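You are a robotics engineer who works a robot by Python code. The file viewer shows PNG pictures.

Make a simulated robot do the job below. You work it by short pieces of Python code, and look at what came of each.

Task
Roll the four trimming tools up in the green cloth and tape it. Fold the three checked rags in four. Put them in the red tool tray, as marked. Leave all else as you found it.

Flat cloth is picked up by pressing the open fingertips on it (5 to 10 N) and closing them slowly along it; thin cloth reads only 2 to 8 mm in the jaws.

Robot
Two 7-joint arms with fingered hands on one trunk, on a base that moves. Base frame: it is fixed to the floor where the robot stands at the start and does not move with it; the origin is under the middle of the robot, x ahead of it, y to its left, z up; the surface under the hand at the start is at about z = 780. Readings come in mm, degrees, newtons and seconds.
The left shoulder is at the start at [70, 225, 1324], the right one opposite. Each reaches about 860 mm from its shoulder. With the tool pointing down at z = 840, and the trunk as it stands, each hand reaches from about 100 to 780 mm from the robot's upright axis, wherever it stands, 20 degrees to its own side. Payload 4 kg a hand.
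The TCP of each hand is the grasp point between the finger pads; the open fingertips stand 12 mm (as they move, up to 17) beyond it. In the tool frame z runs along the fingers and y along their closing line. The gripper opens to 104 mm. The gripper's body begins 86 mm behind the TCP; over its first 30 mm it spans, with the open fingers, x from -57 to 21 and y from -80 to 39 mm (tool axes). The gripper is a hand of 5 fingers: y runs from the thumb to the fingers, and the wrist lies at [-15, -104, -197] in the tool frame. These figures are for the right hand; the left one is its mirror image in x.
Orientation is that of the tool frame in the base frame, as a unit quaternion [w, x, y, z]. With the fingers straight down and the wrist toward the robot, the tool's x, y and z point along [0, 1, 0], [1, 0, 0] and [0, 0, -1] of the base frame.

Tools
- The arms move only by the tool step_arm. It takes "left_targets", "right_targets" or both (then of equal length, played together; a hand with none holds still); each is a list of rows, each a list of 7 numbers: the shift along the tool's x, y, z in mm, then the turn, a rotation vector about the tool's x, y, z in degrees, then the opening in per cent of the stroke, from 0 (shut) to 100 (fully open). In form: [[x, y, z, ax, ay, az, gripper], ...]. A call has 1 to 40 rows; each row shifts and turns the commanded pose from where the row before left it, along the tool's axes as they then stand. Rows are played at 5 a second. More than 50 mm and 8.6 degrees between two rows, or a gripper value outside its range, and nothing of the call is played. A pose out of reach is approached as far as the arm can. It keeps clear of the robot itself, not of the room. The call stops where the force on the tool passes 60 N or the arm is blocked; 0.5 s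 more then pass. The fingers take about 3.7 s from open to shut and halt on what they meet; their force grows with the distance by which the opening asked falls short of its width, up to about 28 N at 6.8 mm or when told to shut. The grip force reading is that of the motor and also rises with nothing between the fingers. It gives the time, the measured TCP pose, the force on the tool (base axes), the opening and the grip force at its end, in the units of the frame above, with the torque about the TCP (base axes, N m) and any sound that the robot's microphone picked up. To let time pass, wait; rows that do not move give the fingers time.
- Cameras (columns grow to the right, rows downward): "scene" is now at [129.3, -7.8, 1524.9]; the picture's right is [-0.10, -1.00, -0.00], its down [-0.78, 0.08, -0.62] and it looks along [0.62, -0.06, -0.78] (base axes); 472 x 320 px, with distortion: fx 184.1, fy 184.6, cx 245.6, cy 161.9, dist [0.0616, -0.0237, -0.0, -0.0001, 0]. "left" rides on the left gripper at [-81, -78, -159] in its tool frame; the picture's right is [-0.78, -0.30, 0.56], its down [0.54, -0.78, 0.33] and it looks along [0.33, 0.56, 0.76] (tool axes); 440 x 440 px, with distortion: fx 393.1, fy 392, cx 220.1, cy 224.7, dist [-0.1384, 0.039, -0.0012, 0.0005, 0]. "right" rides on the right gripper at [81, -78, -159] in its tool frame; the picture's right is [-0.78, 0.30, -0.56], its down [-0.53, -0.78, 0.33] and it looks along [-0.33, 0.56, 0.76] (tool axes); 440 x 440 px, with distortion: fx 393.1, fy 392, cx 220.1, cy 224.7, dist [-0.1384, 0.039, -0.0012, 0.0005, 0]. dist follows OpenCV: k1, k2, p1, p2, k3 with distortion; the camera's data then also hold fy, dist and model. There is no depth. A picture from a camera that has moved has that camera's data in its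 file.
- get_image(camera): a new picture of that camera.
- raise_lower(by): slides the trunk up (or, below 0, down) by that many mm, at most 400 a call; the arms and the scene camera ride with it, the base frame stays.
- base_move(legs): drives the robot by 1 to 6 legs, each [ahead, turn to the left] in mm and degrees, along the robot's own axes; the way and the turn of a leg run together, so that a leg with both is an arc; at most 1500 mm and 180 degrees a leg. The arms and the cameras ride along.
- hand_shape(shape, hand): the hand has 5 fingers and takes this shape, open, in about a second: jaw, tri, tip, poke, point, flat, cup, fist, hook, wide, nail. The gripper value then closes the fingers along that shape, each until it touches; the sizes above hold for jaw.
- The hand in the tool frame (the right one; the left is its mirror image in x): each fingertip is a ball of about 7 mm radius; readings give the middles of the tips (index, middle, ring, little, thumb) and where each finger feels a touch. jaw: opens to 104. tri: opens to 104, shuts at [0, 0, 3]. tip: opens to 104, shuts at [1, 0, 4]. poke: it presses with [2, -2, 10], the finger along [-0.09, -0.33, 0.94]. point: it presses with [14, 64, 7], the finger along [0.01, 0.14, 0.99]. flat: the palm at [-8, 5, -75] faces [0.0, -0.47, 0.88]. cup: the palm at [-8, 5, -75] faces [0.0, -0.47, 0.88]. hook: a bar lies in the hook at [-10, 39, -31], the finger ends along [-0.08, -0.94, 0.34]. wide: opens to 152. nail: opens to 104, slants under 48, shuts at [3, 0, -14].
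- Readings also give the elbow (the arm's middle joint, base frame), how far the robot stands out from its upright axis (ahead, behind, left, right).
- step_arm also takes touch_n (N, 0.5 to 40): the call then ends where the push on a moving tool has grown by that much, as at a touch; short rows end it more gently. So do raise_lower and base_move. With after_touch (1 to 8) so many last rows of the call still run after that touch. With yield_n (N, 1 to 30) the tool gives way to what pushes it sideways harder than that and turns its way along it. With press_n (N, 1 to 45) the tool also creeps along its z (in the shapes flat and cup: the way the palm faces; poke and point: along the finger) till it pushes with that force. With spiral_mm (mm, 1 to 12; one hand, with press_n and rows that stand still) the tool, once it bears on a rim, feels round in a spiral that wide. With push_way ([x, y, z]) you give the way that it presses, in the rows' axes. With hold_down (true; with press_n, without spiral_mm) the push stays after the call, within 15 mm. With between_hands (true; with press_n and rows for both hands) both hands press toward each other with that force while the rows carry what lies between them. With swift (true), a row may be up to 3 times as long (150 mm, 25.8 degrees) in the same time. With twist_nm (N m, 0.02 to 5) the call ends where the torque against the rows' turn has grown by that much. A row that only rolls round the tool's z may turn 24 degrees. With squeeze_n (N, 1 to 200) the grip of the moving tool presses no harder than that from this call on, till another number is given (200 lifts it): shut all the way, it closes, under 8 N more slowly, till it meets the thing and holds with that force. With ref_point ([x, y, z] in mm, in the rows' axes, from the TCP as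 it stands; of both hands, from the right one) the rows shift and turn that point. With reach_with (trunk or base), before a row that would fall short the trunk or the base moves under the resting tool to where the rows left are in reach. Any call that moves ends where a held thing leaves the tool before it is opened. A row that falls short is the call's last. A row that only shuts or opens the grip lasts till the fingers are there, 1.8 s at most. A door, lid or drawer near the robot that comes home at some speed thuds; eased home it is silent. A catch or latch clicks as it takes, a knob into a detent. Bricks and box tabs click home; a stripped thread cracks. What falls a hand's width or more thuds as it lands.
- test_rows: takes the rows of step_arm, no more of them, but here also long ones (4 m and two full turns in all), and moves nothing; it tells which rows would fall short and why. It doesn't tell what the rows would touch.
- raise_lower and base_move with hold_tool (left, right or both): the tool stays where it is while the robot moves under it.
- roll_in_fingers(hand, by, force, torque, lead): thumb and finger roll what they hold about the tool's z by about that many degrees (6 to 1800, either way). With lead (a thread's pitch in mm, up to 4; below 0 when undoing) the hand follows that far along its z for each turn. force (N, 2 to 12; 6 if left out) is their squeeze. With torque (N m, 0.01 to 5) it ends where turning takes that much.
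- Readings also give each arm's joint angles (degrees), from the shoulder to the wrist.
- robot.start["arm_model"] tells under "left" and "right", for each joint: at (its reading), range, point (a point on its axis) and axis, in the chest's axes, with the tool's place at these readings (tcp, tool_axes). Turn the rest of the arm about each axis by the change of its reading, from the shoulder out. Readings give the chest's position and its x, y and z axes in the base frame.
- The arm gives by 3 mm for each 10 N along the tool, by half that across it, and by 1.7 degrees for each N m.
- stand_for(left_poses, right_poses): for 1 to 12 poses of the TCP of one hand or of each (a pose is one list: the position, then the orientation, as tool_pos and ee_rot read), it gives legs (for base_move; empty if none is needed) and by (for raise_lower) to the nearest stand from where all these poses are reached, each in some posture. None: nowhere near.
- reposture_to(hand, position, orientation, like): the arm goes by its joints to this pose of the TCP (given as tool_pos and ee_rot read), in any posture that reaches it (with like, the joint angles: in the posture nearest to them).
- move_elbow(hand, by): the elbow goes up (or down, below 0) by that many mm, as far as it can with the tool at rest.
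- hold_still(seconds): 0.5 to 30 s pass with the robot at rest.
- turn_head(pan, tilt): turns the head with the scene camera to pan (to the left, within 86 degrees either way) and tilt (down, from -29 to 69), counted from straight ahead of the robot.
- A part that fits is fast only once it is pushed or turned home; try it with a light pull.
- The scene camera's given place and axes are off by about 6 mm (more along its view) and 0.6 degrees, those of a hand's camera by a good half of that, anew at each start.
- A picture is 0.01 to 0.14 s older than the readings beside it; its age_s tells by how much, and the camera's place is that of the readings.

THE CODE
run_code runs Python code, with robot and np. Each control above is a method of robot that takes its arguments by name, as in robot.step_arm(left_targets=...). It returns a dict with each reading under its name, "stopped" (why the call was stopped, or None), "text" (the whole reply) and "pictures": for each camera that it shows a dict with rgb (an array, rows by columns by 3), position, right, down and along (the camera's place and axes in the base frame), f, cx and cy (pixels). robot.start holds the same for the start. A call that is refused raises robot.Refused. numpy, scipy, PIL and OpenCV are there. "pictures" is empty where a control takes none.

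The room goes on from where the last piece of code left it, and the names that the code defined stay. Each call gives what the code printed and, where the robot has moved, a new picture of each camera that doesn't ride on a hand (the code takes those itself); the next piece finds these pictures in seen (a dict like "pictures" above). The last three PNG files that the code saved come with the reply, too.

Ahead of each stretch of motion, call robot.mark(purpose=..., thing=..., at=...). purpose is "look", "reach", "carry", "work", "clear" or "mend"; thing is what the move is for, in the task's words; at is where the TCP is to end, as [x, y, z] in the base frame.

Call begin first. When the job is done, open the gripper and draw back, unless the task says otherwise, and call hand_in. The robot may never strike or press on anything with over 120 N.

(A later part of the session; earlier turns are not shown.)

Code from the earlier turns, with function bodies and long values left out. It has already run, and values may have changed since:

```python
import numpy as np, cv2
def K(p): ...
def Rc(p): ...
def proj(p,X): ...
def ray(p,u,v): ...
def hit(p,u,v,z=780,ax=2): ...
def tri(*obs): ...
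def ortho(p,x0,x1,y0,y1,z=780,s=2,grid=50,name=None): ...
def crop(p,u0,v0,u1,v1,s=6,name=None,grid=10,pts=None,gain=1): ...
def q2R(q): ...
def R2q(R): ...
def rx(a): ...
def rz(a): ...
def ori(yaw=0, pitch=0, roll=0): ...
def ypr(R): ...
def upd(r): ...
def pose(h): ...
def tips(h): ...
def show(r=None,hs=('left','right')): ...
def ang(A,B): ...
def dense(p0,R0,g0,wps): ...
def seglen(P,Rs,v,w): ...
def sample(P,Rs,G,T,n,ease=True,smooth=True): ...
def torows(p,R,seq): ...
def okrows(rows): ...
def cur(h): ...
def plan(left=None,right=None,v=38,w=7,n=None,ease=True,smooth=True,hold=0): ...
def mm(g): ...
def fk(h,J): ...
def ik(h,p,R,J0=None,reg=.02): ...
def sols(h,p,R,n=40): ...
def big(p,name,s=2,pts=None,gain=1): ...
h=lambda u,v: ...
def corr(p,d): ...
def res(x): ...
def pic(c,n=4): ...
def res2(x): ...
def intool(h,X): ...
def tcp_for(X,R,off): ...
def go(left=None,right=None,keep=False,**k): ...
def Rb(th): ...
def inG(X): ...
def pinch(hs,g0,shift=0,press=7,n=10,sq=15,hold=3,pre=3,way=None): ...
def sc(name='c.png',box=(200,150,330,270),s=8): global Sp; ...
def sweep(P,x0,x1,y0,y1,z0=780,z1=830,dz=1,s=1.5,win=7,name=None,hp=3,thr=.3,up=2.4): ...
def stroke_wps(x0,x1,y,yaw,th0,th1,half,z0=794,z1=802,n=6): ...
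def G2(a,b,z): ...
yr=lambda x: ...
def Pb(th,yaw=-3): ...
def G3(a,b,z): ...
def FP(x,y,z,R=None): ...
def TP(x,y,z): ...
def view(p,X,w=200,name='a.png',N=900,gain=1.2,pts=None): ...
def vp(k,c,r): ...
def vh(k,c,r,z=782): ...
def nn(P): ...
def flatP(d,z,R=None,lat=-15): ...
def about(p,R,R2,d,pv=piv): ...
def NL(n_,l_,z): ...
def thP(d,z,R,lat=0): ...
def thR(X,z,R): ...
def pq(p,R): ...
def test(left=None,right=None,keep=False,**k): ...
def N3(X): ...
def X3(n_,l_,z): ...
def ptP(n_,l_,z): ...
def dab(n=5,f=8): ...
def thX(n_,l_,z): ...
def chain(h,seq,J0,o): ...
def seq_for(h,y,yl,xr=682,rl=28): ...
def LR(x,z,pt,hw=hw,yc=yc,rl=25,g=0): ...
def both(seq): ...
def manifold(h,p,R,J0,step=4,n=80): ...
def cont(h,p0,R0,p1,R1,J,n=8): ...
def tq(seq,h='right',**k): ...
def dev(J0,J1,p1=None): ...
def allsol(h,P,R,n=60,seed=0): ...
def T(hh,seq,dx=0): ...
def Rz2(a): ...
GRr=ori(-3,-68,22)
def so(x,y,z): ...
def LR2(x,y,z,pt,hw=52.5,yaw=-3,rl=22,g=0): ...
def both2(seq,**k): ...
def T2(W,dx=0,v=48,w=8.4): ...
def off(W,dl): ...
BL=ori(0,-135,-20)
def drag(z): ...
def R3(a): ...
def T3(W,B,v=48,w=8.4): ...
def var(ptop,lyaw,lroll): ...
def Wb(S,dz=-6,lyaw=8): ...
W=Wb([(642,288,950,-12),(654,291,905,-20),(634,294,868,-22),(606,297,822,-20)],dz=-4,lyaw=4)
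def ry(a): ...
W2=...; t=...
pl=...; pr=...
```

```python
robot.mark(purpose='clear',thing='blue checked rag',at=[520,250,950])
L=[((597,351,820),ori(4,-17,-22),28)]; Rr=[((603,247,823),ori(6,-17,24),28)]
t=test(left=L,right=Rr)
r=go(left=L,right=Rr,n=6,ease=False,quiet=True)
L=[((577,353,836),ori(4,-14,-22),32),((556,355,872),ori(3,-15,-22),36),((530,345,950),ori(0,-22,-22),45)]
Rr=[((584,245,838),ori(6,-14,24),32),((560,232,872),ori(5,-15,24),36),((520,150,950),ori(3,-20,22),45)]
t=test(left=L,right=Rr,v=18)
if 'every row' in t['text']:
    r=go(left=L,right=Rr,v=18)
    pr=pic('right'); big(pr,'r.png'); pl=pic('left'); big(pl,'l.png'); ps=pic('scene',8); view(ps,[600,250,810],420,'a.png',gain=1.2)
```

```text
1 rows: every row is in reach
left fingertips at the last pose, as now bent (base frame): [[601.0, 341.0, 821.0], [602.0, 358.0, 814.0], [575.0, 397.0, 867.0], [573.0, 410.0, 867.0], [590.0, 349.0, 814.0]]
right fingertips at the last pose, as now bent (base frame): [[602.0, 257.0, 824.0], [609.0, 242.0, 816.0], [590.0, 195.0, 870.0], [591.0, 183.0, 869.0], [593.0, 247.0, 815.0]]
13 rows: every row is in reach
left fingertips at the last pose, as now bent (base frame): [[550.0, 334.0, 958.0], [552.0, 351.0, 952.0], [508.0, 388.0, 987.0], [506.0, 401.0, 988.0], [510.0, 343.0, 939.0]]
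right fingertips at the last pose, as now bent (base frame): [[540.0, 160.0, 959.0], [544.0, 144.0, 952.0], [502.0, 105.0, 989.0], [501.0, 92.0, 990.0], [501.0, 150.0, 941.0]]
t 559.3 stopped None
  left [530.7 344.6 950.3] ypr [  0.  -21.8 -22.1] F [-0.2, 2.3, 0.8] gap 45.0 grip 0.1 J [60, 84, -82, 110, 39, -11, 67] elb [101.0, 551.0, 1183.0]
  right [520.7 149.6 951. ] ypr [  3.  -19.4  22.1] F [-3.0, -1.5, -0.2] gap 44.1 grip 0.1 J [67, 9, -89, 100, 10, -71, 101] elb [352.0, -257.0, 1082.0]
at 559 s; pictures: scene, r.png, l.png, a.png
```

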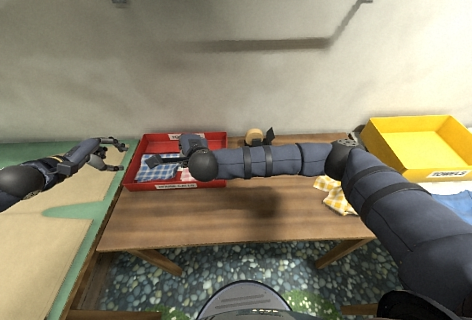

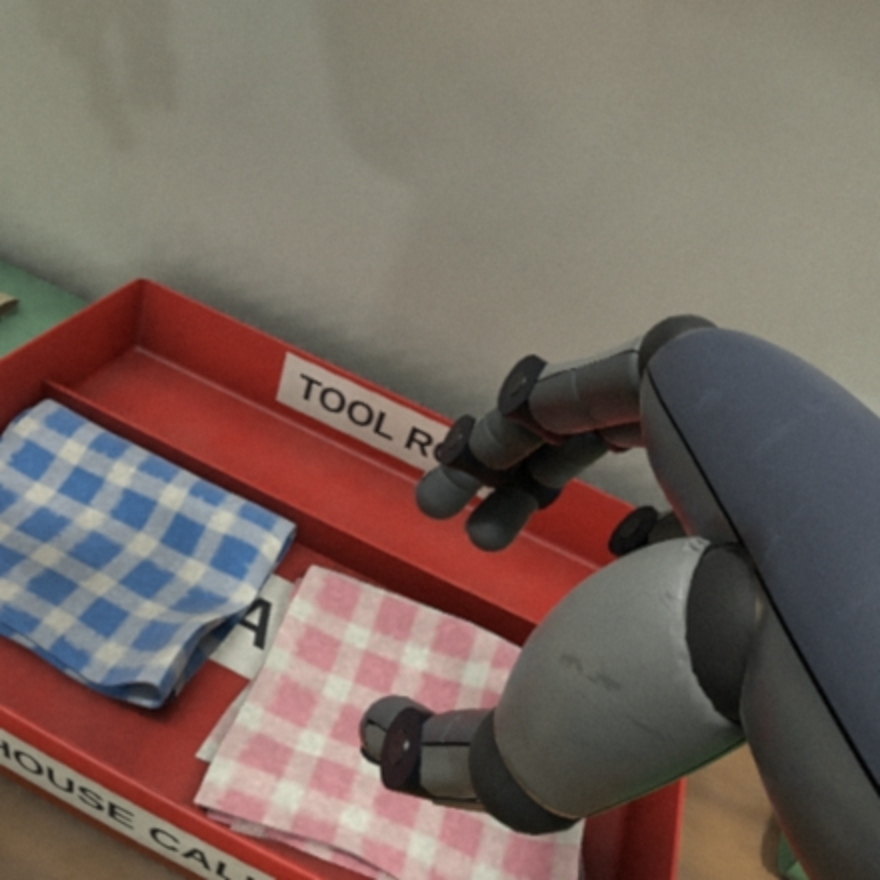

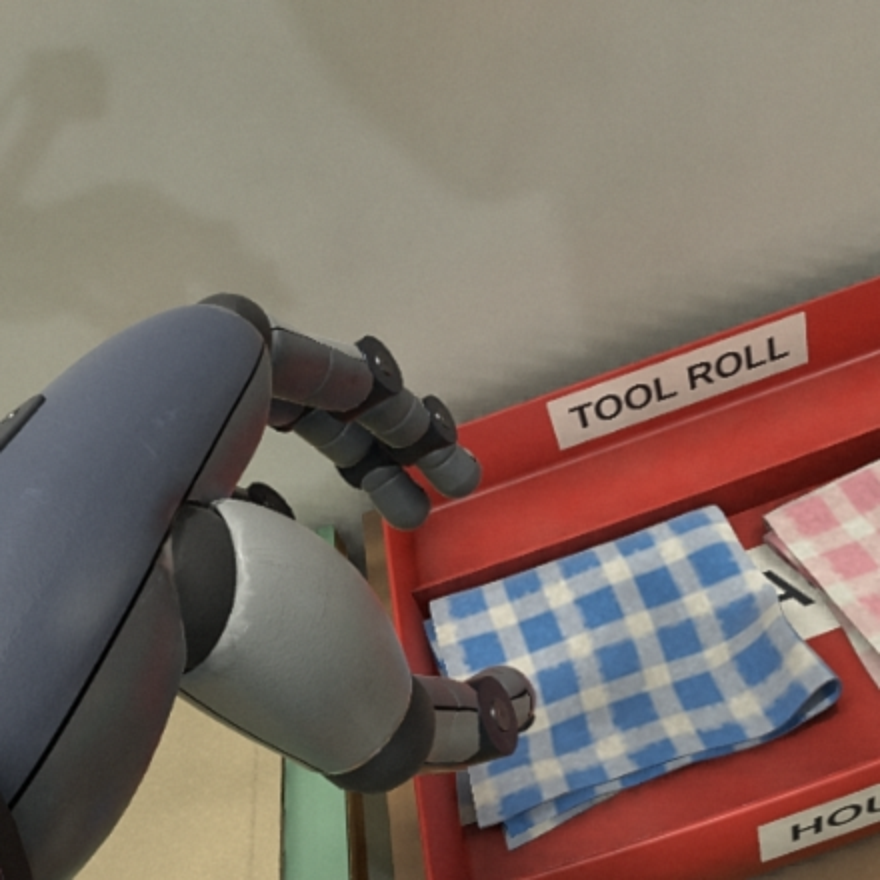

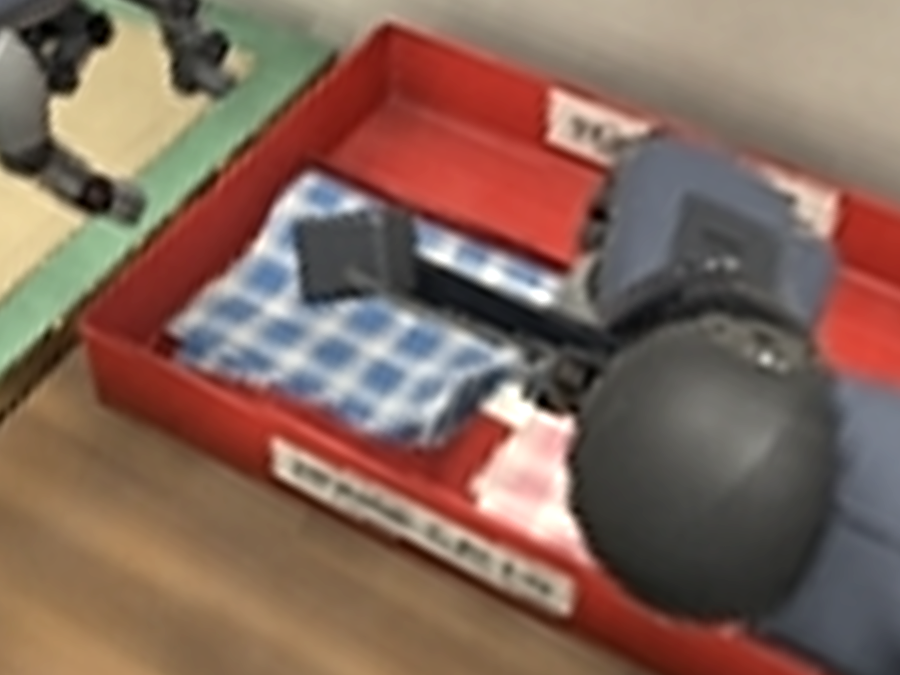

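```python
L=[((480,180,965),ori(-15,-18,-15),45),((430,-60,960),ori(-45,-12,-5),50)]
Rr=[((470,-120,975),ori(5,-18,15),45),((400,-470,960),ori(25,-12,0),45)]
t=test(left=L,right=Rr)
if 'every row' in t['text']:
    robot.mark(purpose='reach',thing='yellow checked rag',at=[400,-470,960])
    r=go(left=L,right=Rr)
    pr=pic('right'); big(pr,'r.png'); pl=pic('left'); big(pl,'l.png'); ps=pic('scene',8); view(ps,[430,-420,800],330,'a.png',gain=.9)
```

```text
19 rows: every row is in reach
left fingertips at the last pose, as now bent (base frame): [[444.0, -88.0, 962.0], [457.0, -76.0, 960.0], [437.0, -27.0, 1010.0], [444.0, -17.0, 1014.0], [408.0, -40.0, 949.0]]
right fingertips at the last pose, as now bent (base frame): [[425.0, -449.0, 964.0], [432.0, -465.0, 965.0], [395.0, -500.0, 1015.0], [398.0, -511.0, 1021.0], [374.0, -483.0, 953.0]]
t 563.5 stopped None
  left [429.1 -60.6 958.6] ypr [-45.1 -11.9  -4.6] F [0.4, 0.5, 1.8] gap 50.2 grip 0.0 J [75, 30, -90, 121, 38, -55, 59] elb [336.0, 372.0, 1132.0]
  right [ 401.2 -470.3  962.5] ypr [ 24.9 -12.2  -0.5] F [-1.2, -1.0, -1.4] gap 44.3 grip 0.1 J [78, 106, -95, 110, 118, -30, -41] elb [-22.0, -548.0, 1220.0]
at 563 s; pictures: scene, r.png, l.png, a.png
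```

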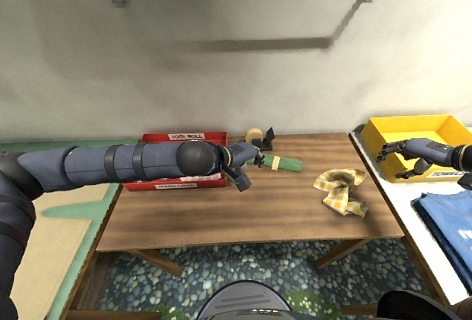

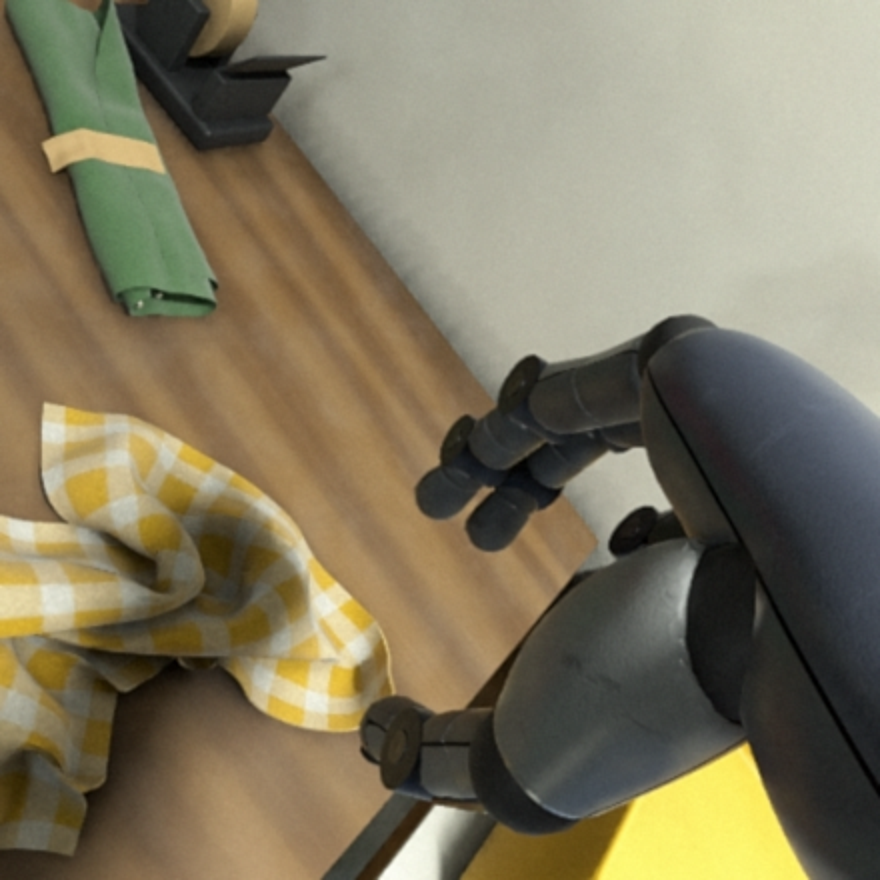

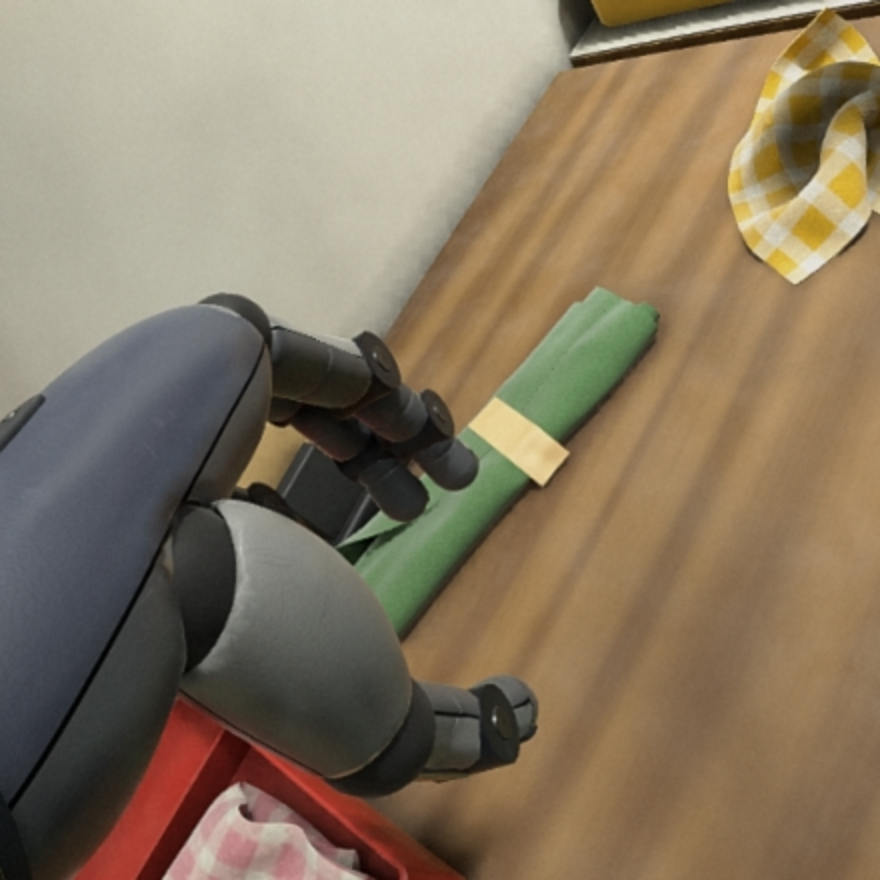

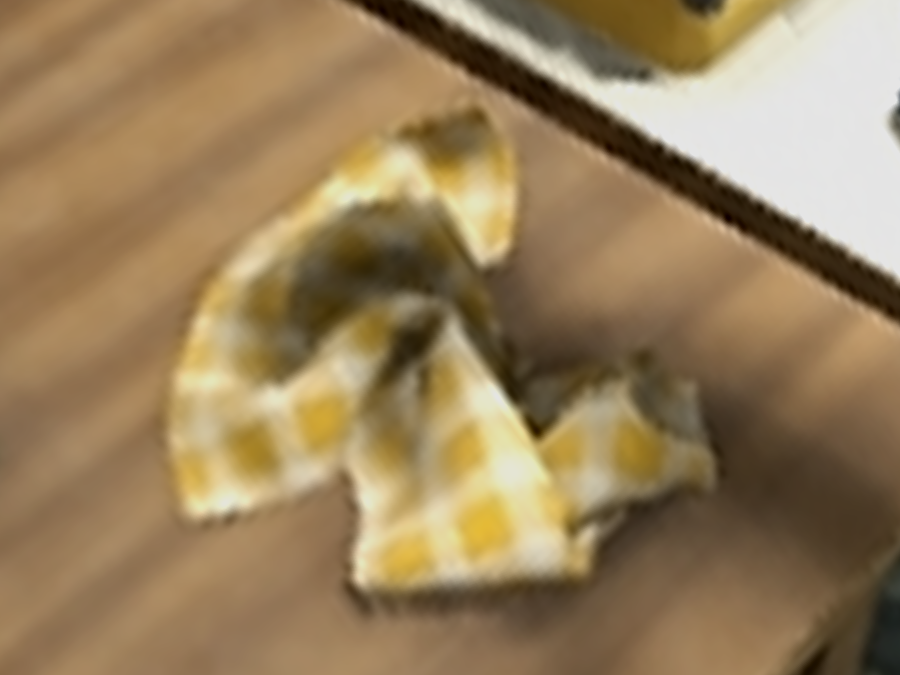

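```python
pr=pic('right',8); pl=pic('left',8)
view(pr,[470,-470,800],220,'b.png',gain=1.15); view(pl,[490,-470,800],220,'c.png',gain=1.15)
print('A',tri((pl,*h(795,283)),(pr,*h(43,403)),vp('a',185,518)))
print('B',tri((pl,*h(826,8)),vp('a',475,103)))
```

```text
A (array([ 460.7, -310.4,  782.2]), [1.5, 0.6, 1.9])
B (array([ 482.1, -504.5,  823.2]), [1.2, 1.2])
at 563 s; pictures: b.png, c.png
```

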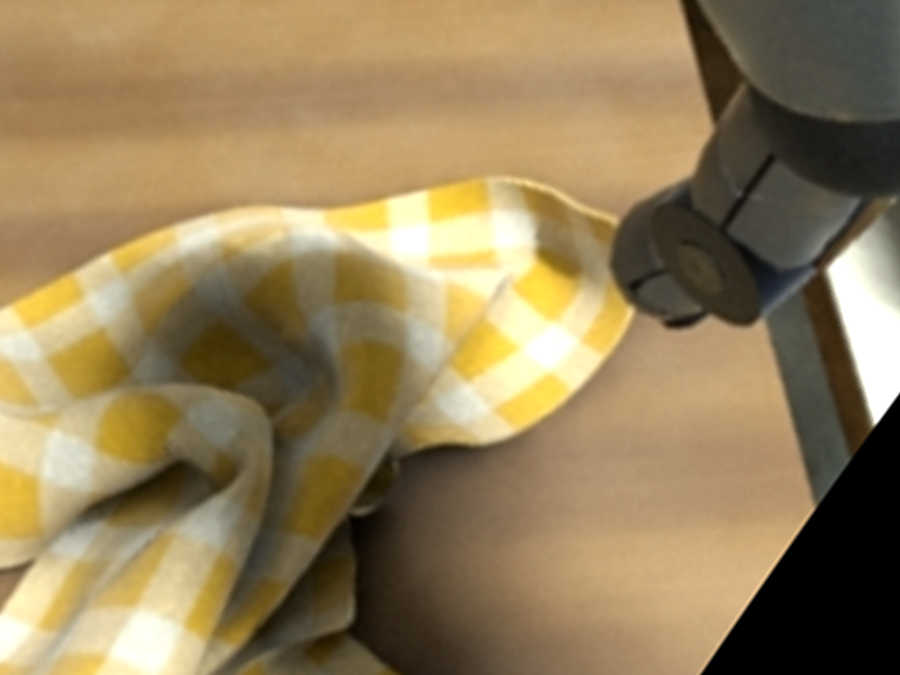

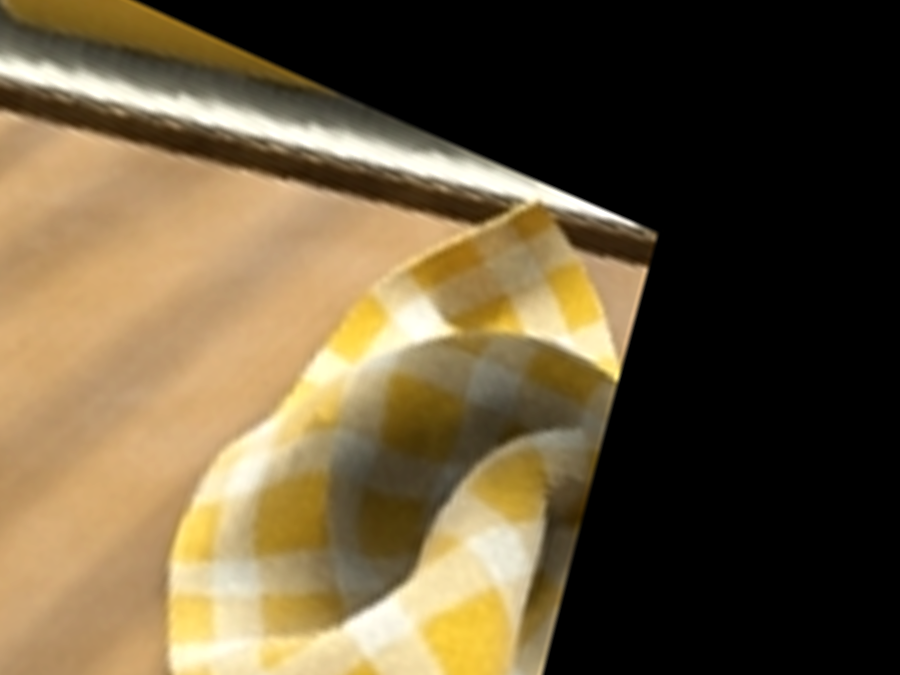

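```python
for nm,b_,c_ in[('E1',(487,178),(372,291)),('E2',(530,183),(397,270)),('W',(515,228),(420,318)),('E3',(585,207),(472,232)),('S1',(632,315),(583,262)),('S2',(603,362),(608,330)),('Y',(560,250),(470,290)),('E0',(427,190),(333,343)),('Em',(385,200),(315,365))]:
    P,e=tri(vp('b',*b_),vp('c',*c_)); print(nm,P.round(),e)
print('S3',tri(vp('b',490,445),vp('a',497,265)))
```

```text
E1 [ 520. -488.  797.] [1.0, 1.0]
E2 [ 517. -499.  797.] [0.3, 0.3]
W [ 509. -494.  788.] [1.0, 1.0]
E3 [ 500. -510.  806.] [0.2, 0.2]
S1 [ 471. -516.  800.] [1.2, 1.2]
S2 [ 463. -508.  788.] [1.4, 1.4]
Y [ 498. -504.  792.] [0.3, 0.3]
E0 [ 524. -472.  790.] [1.4, 1.4]
Em [ 523. -461.  790.] [0.8, 0.8]
S3 (array([ 451.5, -477.6,  775.9]), [0.6, 0.6])
at 563 s; pictures: none, as the robot has not moved
```

```python
for yw_ in(-85,-72):
    RB=ori(yw_,0,-6)
    T('right',[((450,-500,920),ori(yw_/2+10,-6,-3),42),((489,-512,855),RB,40),((487,-512,799),RB,40),((480,-490,900),ori(yw_+10,0,0),0),((450,-380,1020),ori(-35,-10,10),0),((440,-260,1090),ori(0,-20,25),0)])
```

```text
right 0 34 every row is in reach
right 0 30 every row is in reach
at 563 s; pictures: scene
```

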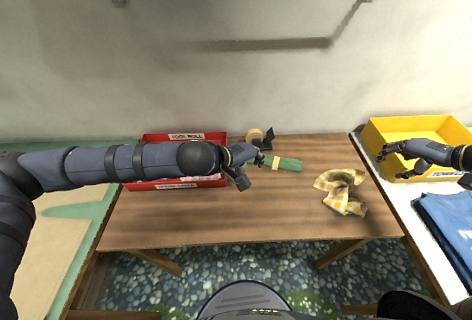

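```python
RB=ori(-78,0,-6)
Rr=[((450,-500,925),ori(-30,-6,-3),42),((489,-512,865),RB,40),((488,-512,838),RB,40)]
robot.mark(purpose='reach',thing='yellow checked rag',at=[487,-512,799])
r=go(right=Rr); print(tips('right').round())
pr=pic('right',6); big(pr,'r.png',pts=None); ps=pic('scene',8); view(ps,[480,-500,810],200,'a.png',gain=1.1)
```

```text
t 567.5 stopped None
  right [ 487.8 -511.   837.1] ypr [-77.8   0.1  -6. ] F [0.1, -0.9, 0.2] gap 41.4 grip 0.2 J [68, 64, -91, 87, 46, -86, 108] elb [201.0, -512.0, 1146.0]
[[ 502. -536.  832.]
 [ 485. -540.  834.]
 [ 468. -508.  894.]
 [ 458. -509.  902.]
 [ 481. -483.  834.]]
at 567 s; pictures: scene, r.png, a.png
```

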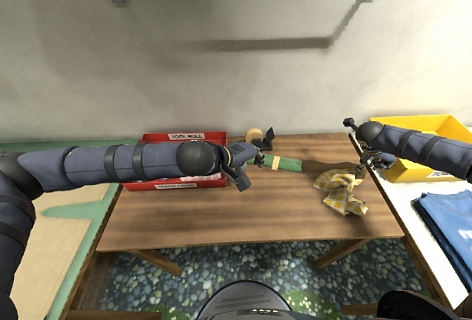

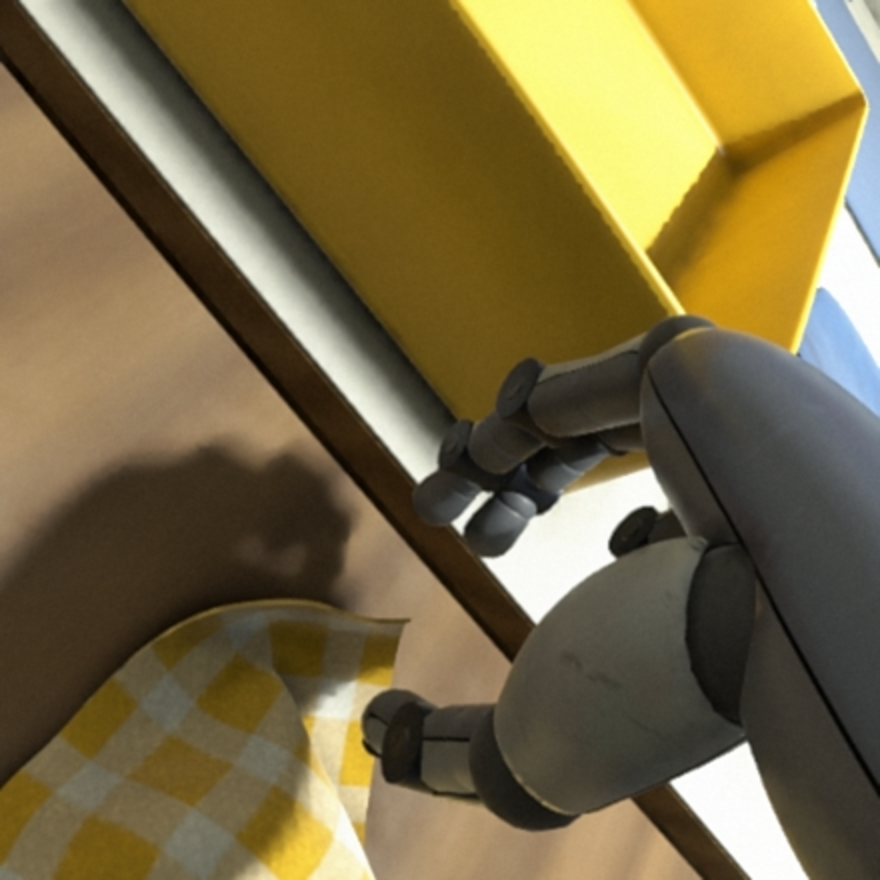

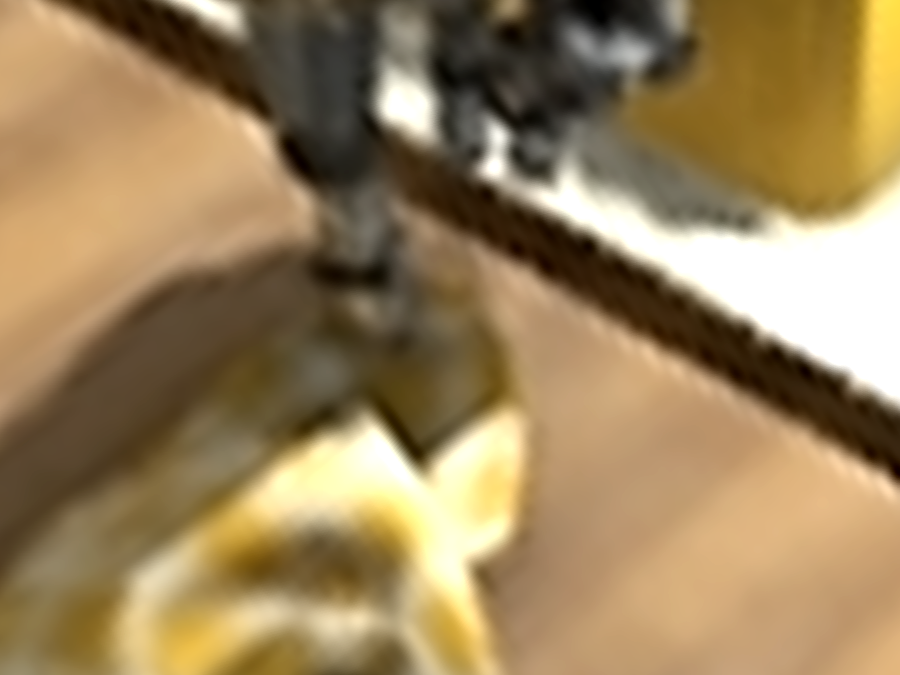

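```python
print(tri((pr,*h(410,619)),(pl,*h(826,8))))
r=go(right=[((486,-516,825),RB,29),((485,-515,799),RB,27)],n=5,touch_n=6)
pr=pic('right',4); big(pr,'l.png')
r=go(right=[((485,-512,799),RB,0)],n=7,ease=False,hold=3,squeeze_n=8)
pr=pic('right',4); big(pr,'r.png')
```

```text
(array([ 484.1, -512.7,  817.8]), [0.1, 0.1])
t 569.5 stopped None
  right [ 485.3 -515.   798.9] ypr [-77.7   0.1  -6. ] F [-1.9, -0.1, -1.2] gap 29.3 grip 0.0 J [66, 61, -93, 83, 45, -80, 111] elb [207.0, -506.0, 1135.0]
t 574.3 stopped None
  right [ 484.9 -512.4  798.5] ypr [-78.2   0.   -6. ] F [-1.1, -0.2, -0.2] gap 0.0 grip 7.5 J [66, 61, -93, 83, 45, -81, 111] elb [208.0, -505.0, 1134.0]
   * left_mean force: [0.99, 1.01, 0.27]
   * right_mean force: [-1.09, -0.14, -0.24]
at 574 s; pictures: scene, l.png, r.png
```

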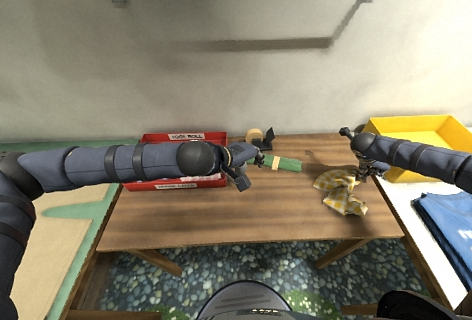

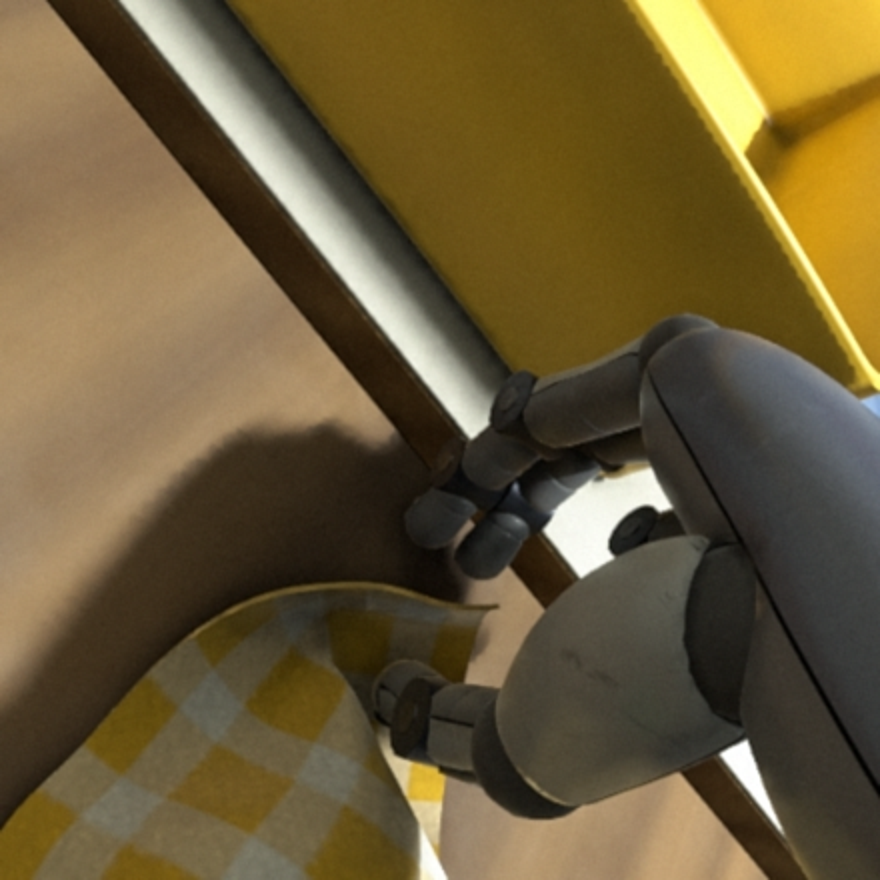

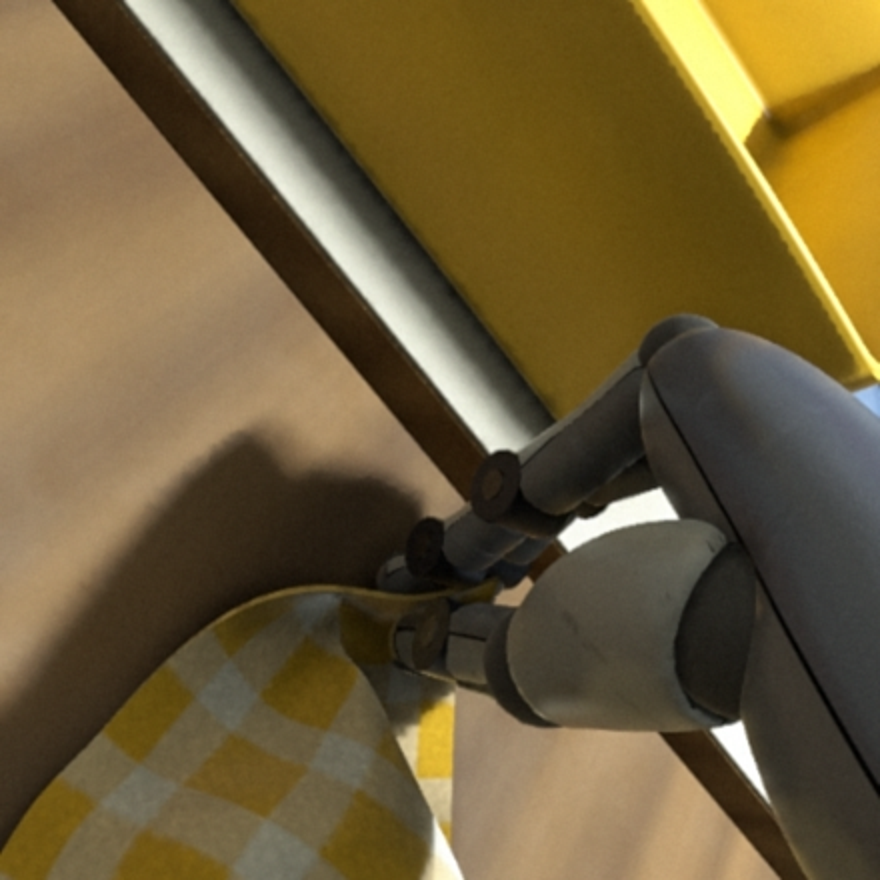

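```python
Rr=[((480,-500,850),ori(-74,0,-4),0),((455,-440,980),ori(-50,-4,2),0),((440,-360,1100),ori(-20,-10,10),0),((435,-290,1150),ori(0,-15,15),0)]
t=test(right=Rr,v=24)
if 'every row' in t['text']:
    robot.mark(purpose='carry',thing='yellow checked rag',at=[435,-290,1150])
    r=go(right=Rr,v=24)
    pr=pic('right',4); big(pr,'r.png'); pl=pic('left',4); big(pl,'l.png'); ps=pic('scene',6); view(ps,[435,-290,960],520,'a.png',gain=1.1)
```

```text
20 rows: every row is in reach
right fingertips at the last pose, as now bent (base frame): [[438.0, -280.0, 1149.0], [441.0, -294.0, 1144.0], [415.0, -330.0, 1202.0], [415.0, -343.0, 1204.0], [429.0, -288.0, 1144.0]]
t 578.7 stopped None
  right [ 435.2 -289.  1150.6] ypr [ -0.2 -14.7  14.8] F [-1.6, -2.0, -1.2] gap 0.0 grip 7.9 J [88, 90, -65, 134, 76, -60, 54] elb [68.0, -555.0, 1216.0]
at 582 s; pictures: scene, r.png, l.png, a.png
```

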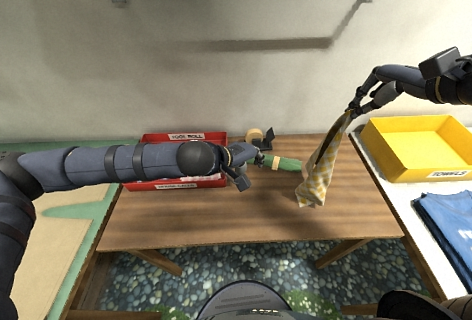

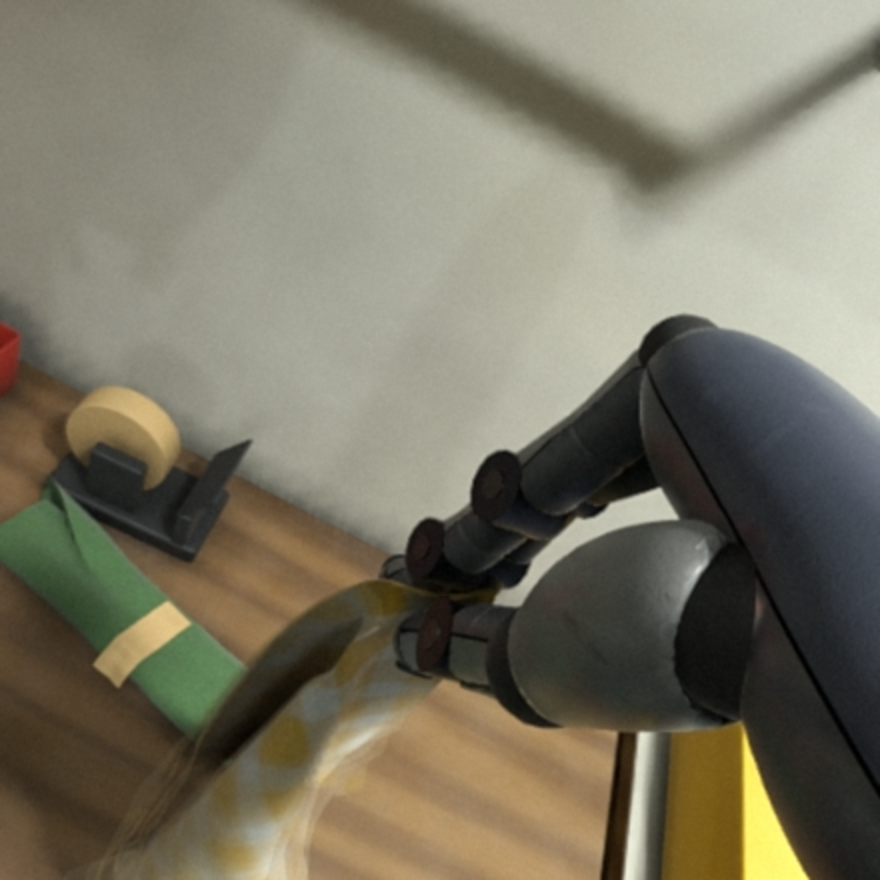

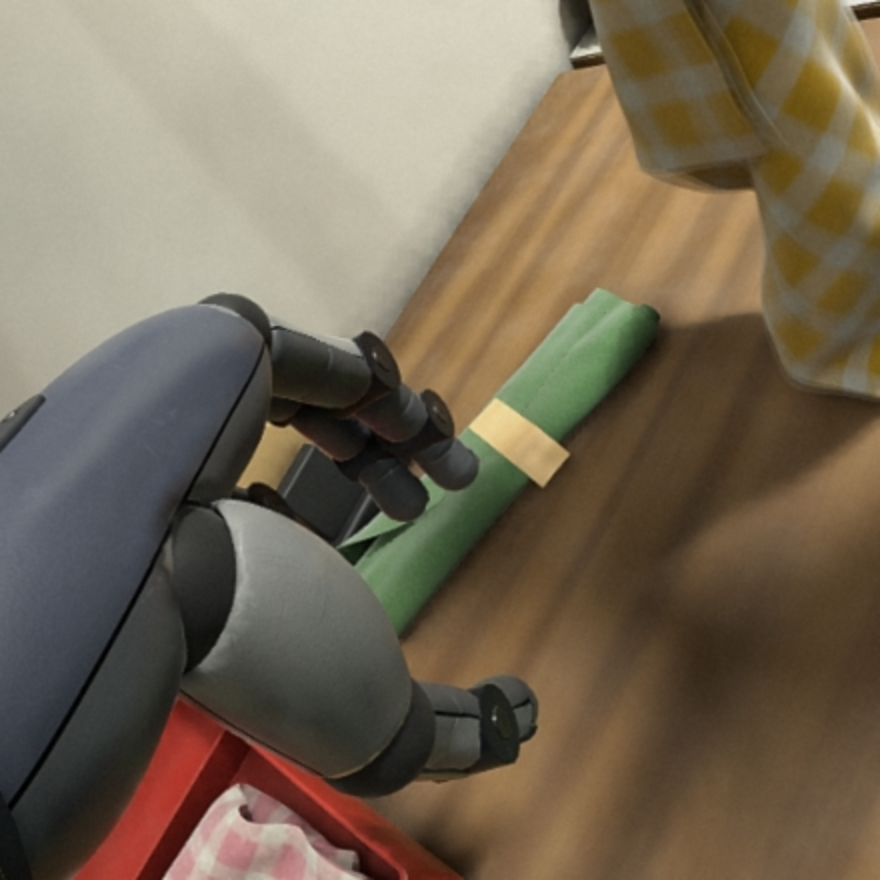

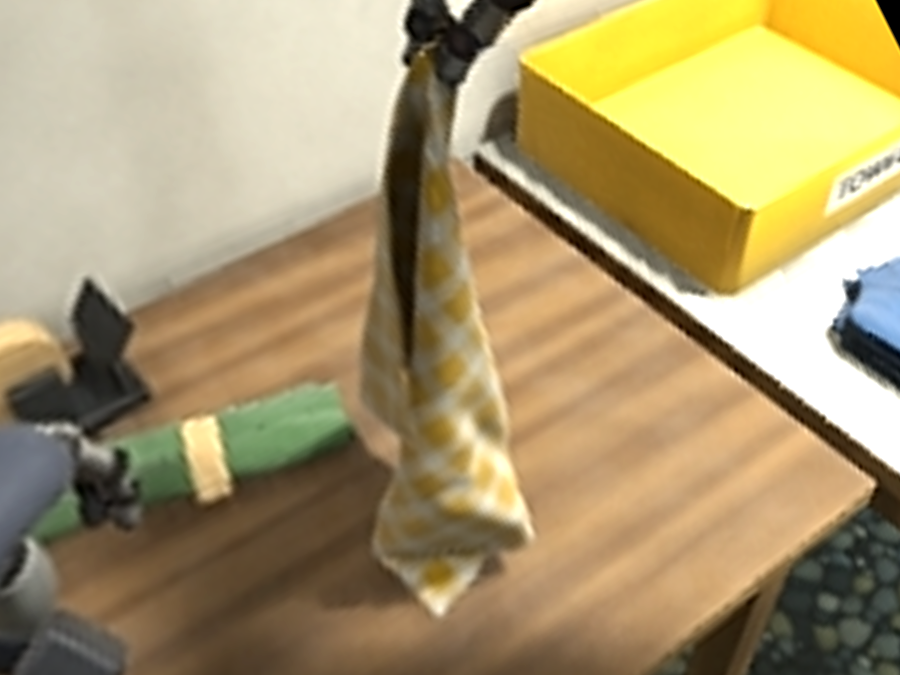

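```python
pr=pic('right',6); pl=pic('left',6); ps=pic('scene',8)
big(pl,'l.png',gain=1.3); view(ps,[440,-275,930],260,'a.png',gain=1.3); big(pr,'r.png',gain=1.3)
```

```text
at 582 s; pictures: l.png, a.png, r.png
```

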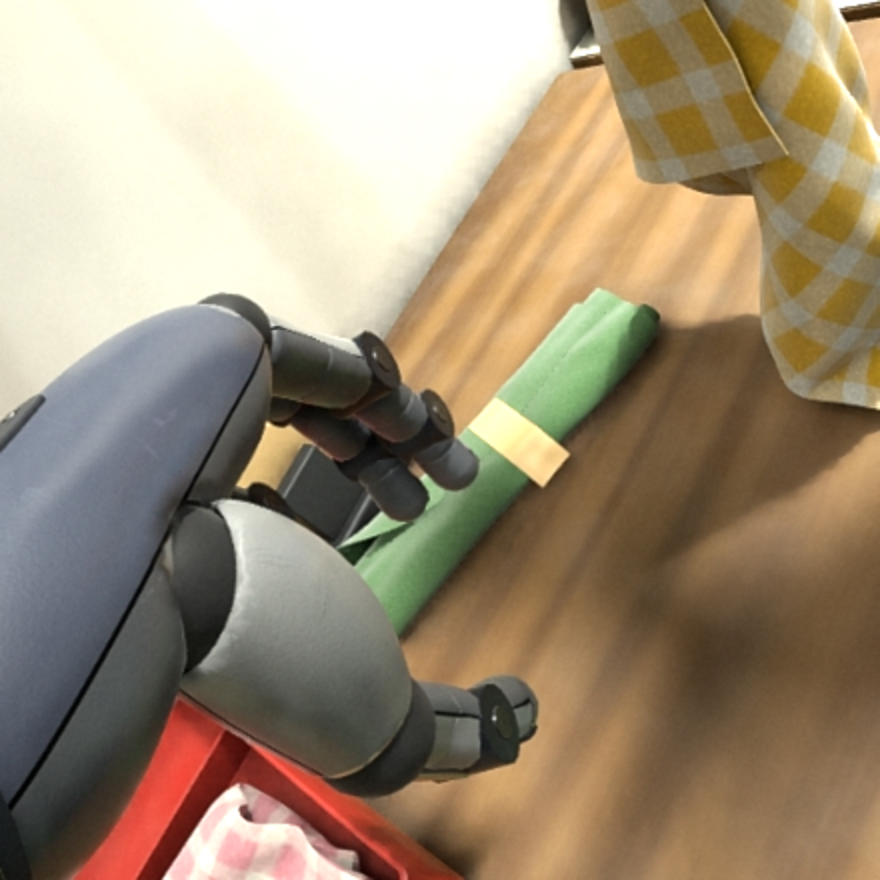

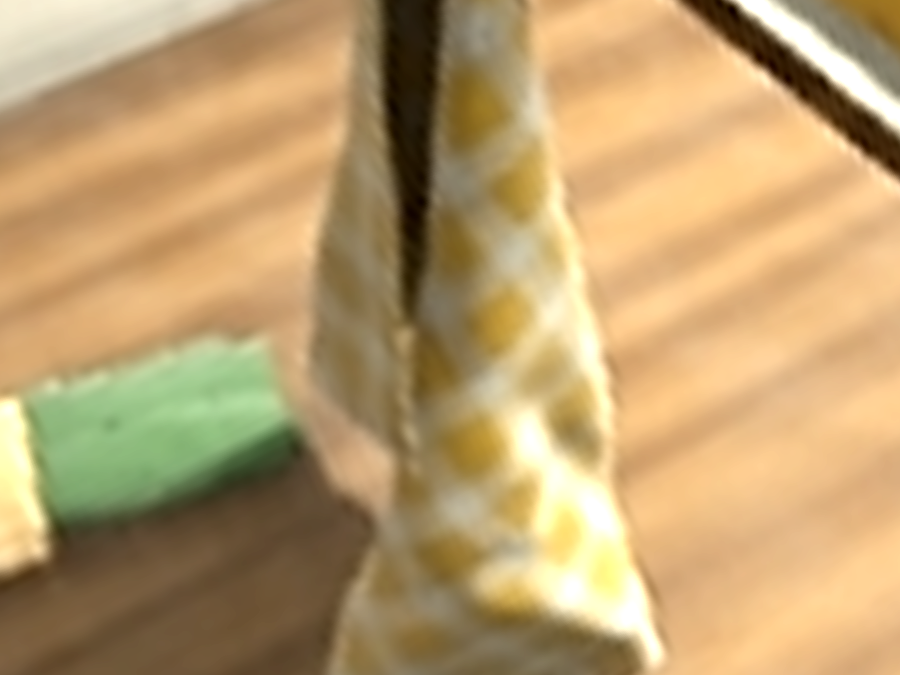

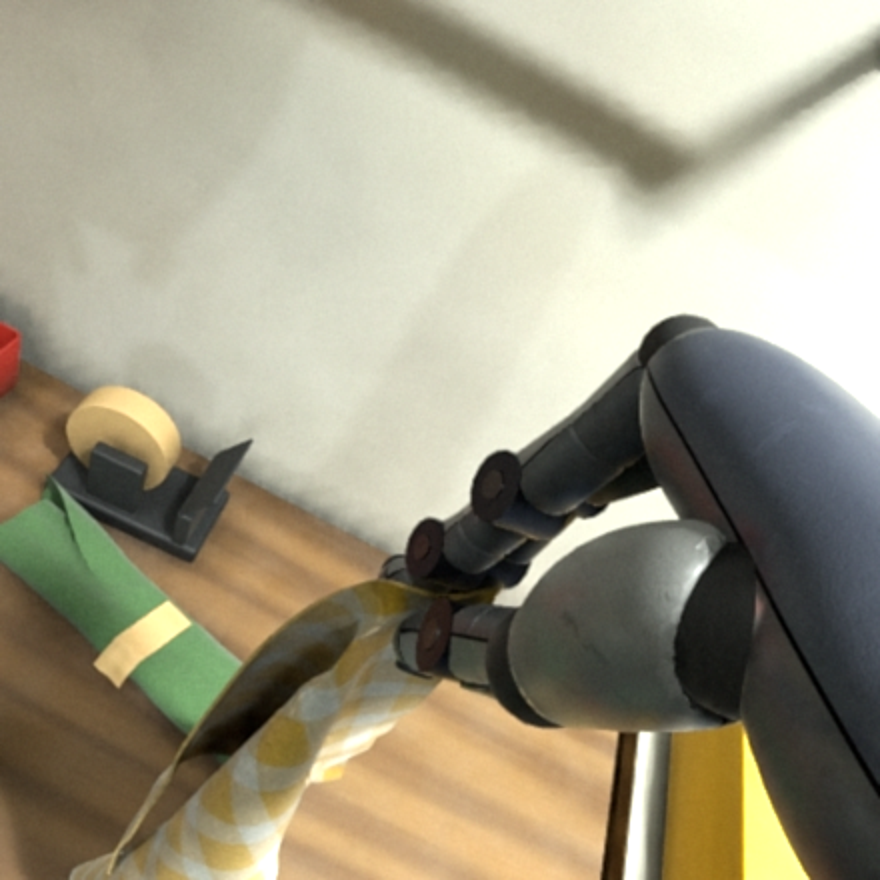

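```python
print('A',tri((pl,*h(788,155)),(pr,*h(108,872))),tri((pl,*h(788,155)),(pr,*h(108,872)),vp('a',410,470)))
print('lobe',tri((pl,*h(640,178)),vp('a',312,375)))
def edge(p1,q,p2,line):
    best=None
    for a_,b_ in zip(line[:-1],line[1:]):
        for t_ in np.linspace(0,1,30):
            c_=np.array(a_)*(1-t_)+np.array(b_)*t_; P,e=tri((p1,*h(*q)),(p2,*h(*c_)))
            if best is None or sum(e)<best[1]: best=(P.round(),sum(e))
    return best
ln=[(108,872),(140,825),(172,770),(215,700),(260,648),(310,608)]
for q in[(770,125),(748,85),(725,40),(705,3)]: print(edge(pl,q,pr,ln))
for y_ in(-270,-280,-290): print('body',hit(pl,*h(750,185),y_,1).round(),hit(pl,*h(800,160),y_,1).round())
view(pl,[420,-265,910],160,'b.png',gain=1.3)
```

```text
A (array([ 407. , -239.8,  929.1]), [0.7, 0.7]) (array([ 407.6, -238.3,  929.5]), [1.8, 1.3, 2.7])
lobe (array([ 459.6, -237. ,  926.9]), [3.4, 3.4])
(array([ 409., -241.,  942.]), 0.2)
(array([ 412., -242.,  957.]), 0.2)
(array([ 415., -244.,  974.]), 0.2)
(array([ 418., -245.,  987.]), 0.2)
body [ 441. -270.  891.] [ 417. -270.  901.]
body [ 446. -280.  882.] [ 422. -280.  893.]
body [ 452. -290.  873.] [ 427. -290.  884.]
at 582 s; pictures: b.png
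```

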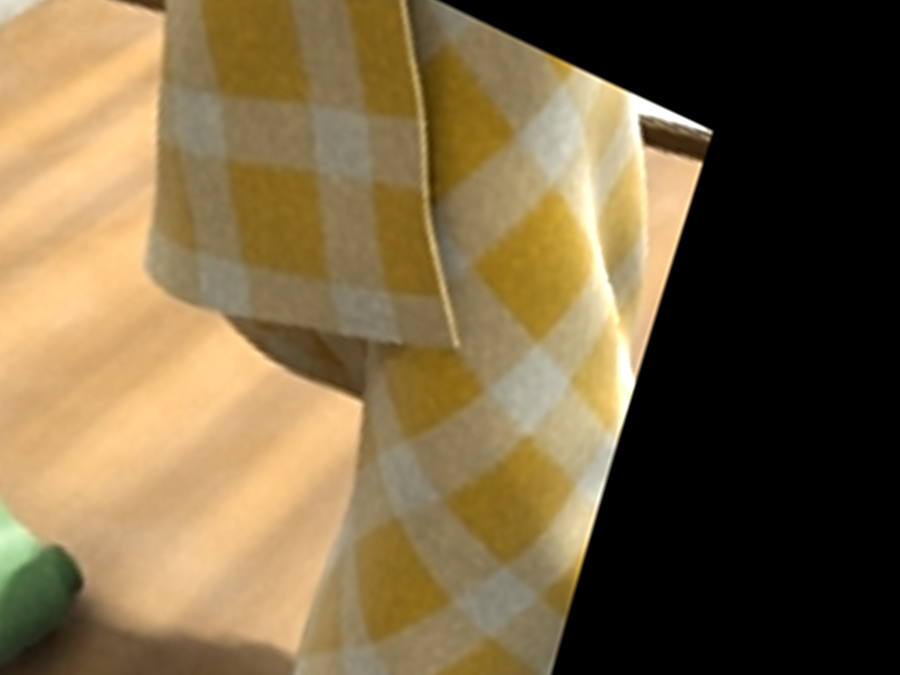

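```python
for ly in(20,35,0):
    HL=ori(ly,0,-85)
    L=[((400,0,950),ori(-15,-5,-40),45),((375,20,905),HL,40)]
    Rr=[((440,-220,1122),ori(-15,-12,12),0),((450,-130,1108),ori(-35,-8,8),0)]
    print(ly); T2(dict(left=L+[((440,-105,900),HL,40),((430,-30,1020),ori(ly/2,-25,-55),0),((440,0,1110),ori(0,-45,-25),0)],right=Rr+[Rr[-1],((450,-170,1115),ori(-15,-28,20),0),((440,-215,1110),ori(0,-45,28),0)]))
```

```text
20
0 33 ['right hand would fall short: row 26, 27, 28, 29, 30, 31, 32, 33 (row 26: joint 4 at its end (1 is at the shoulder); short by 6.0 mm and 4.0 degrees; the last pose is in reach with the trunk moved by 50.0 mm; with reach_with the ro']
35
0 34 ['right hand would fall short: row 27, 28, 29, 30, 31, 32, 33, 34 (row 27: joint 4 at its end (1 is at the shoulder); short by 4.0 mm and 3.0 degrees; the last pose is in reach with the trunk moved by 50.0 mm; with reach_with the ro']
0
0 32 ['right hand would fall short: row 25, 26, 27, 28, 29, 30, 31, 32 (row 25: joint 4 at its end (1 is at the shoulder); short by 8.0 mm and 5.0 degrees; the last pose is in reach with the trunk moved by 50.0 mm; with reach_with the ro']
at 582 s; pictures: scene
```

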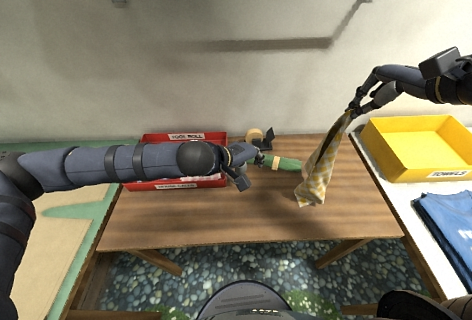

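```python
HL=ori(25,0,-85)
L=[((405,10,950),ori(-15,-5,-40),45),((380,20,905),HL,36)]
Rr=[((440,-225,1122),ori(-15,-12,12),0),((450,-135,1106),ori(-35,-8,8),0)]
t=test(left=L,right=Rr,w=6)
if 'every row' in t['text']:
    robot.mark(purpose='reach',thing='yellow checked rag',at=[440,-105,900])
    r=go(left=L,right=Rr,w=6,hold=3)
    pr=pic('right',4); big(pr,'r.png',gain=1.2); pl=pic('left',6); big(pl,'l.png',gain=1.3); ps=pic('scene',8); view(ps,[440,-150,900],400,'a.png',gain=1.2)
```

```text
19 rows: every row is in reach
left fingertips at the last pose, as now bent (base frame): [[411.0, 30.0, 913.0], [411.0, 31.0, 895.0], [349.0, 70.0, 885.0], [346.0, 76.0, 874.0], [352.0, 4.0, 905.0]]
right fingertips at the last pose, as now bent (base frame): [[457.0, -129.0, 1104.0], [450.0, -143.0, 1100.0], [420.0, -156.0, 1167.0], [412.0, -165.0, 1169.0], [444.0, -131.0, 1100.0]]
t 586.8 stopped None
  left [380.4  20.8 904.6] ypr [ 24.7   0.1 -84.9] F [0.3, 2.0, 2.5] gap 38.6 grip 0.0 J [-22, 21, -29, 122, -40, -9, 133] elb [-53.0, 333.0, 914.0]
  right [ 450.3 -134.7 1105.8] ypr [-34.5  -8.    8.3] F [-1.9, -0.9, 0.4] gap 0.0 grip 8.2 J [100, 37, -85, 130, 61, -113, 121] elb [319.0, -407.0, 1261.0]
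   * left_mean force: [0.11, 1.96, 2.21]
   * right_mean force: [-1.8, -0.79, 0.23]
at 588 s; pictures: scene, r.png, l.png, a.png
```

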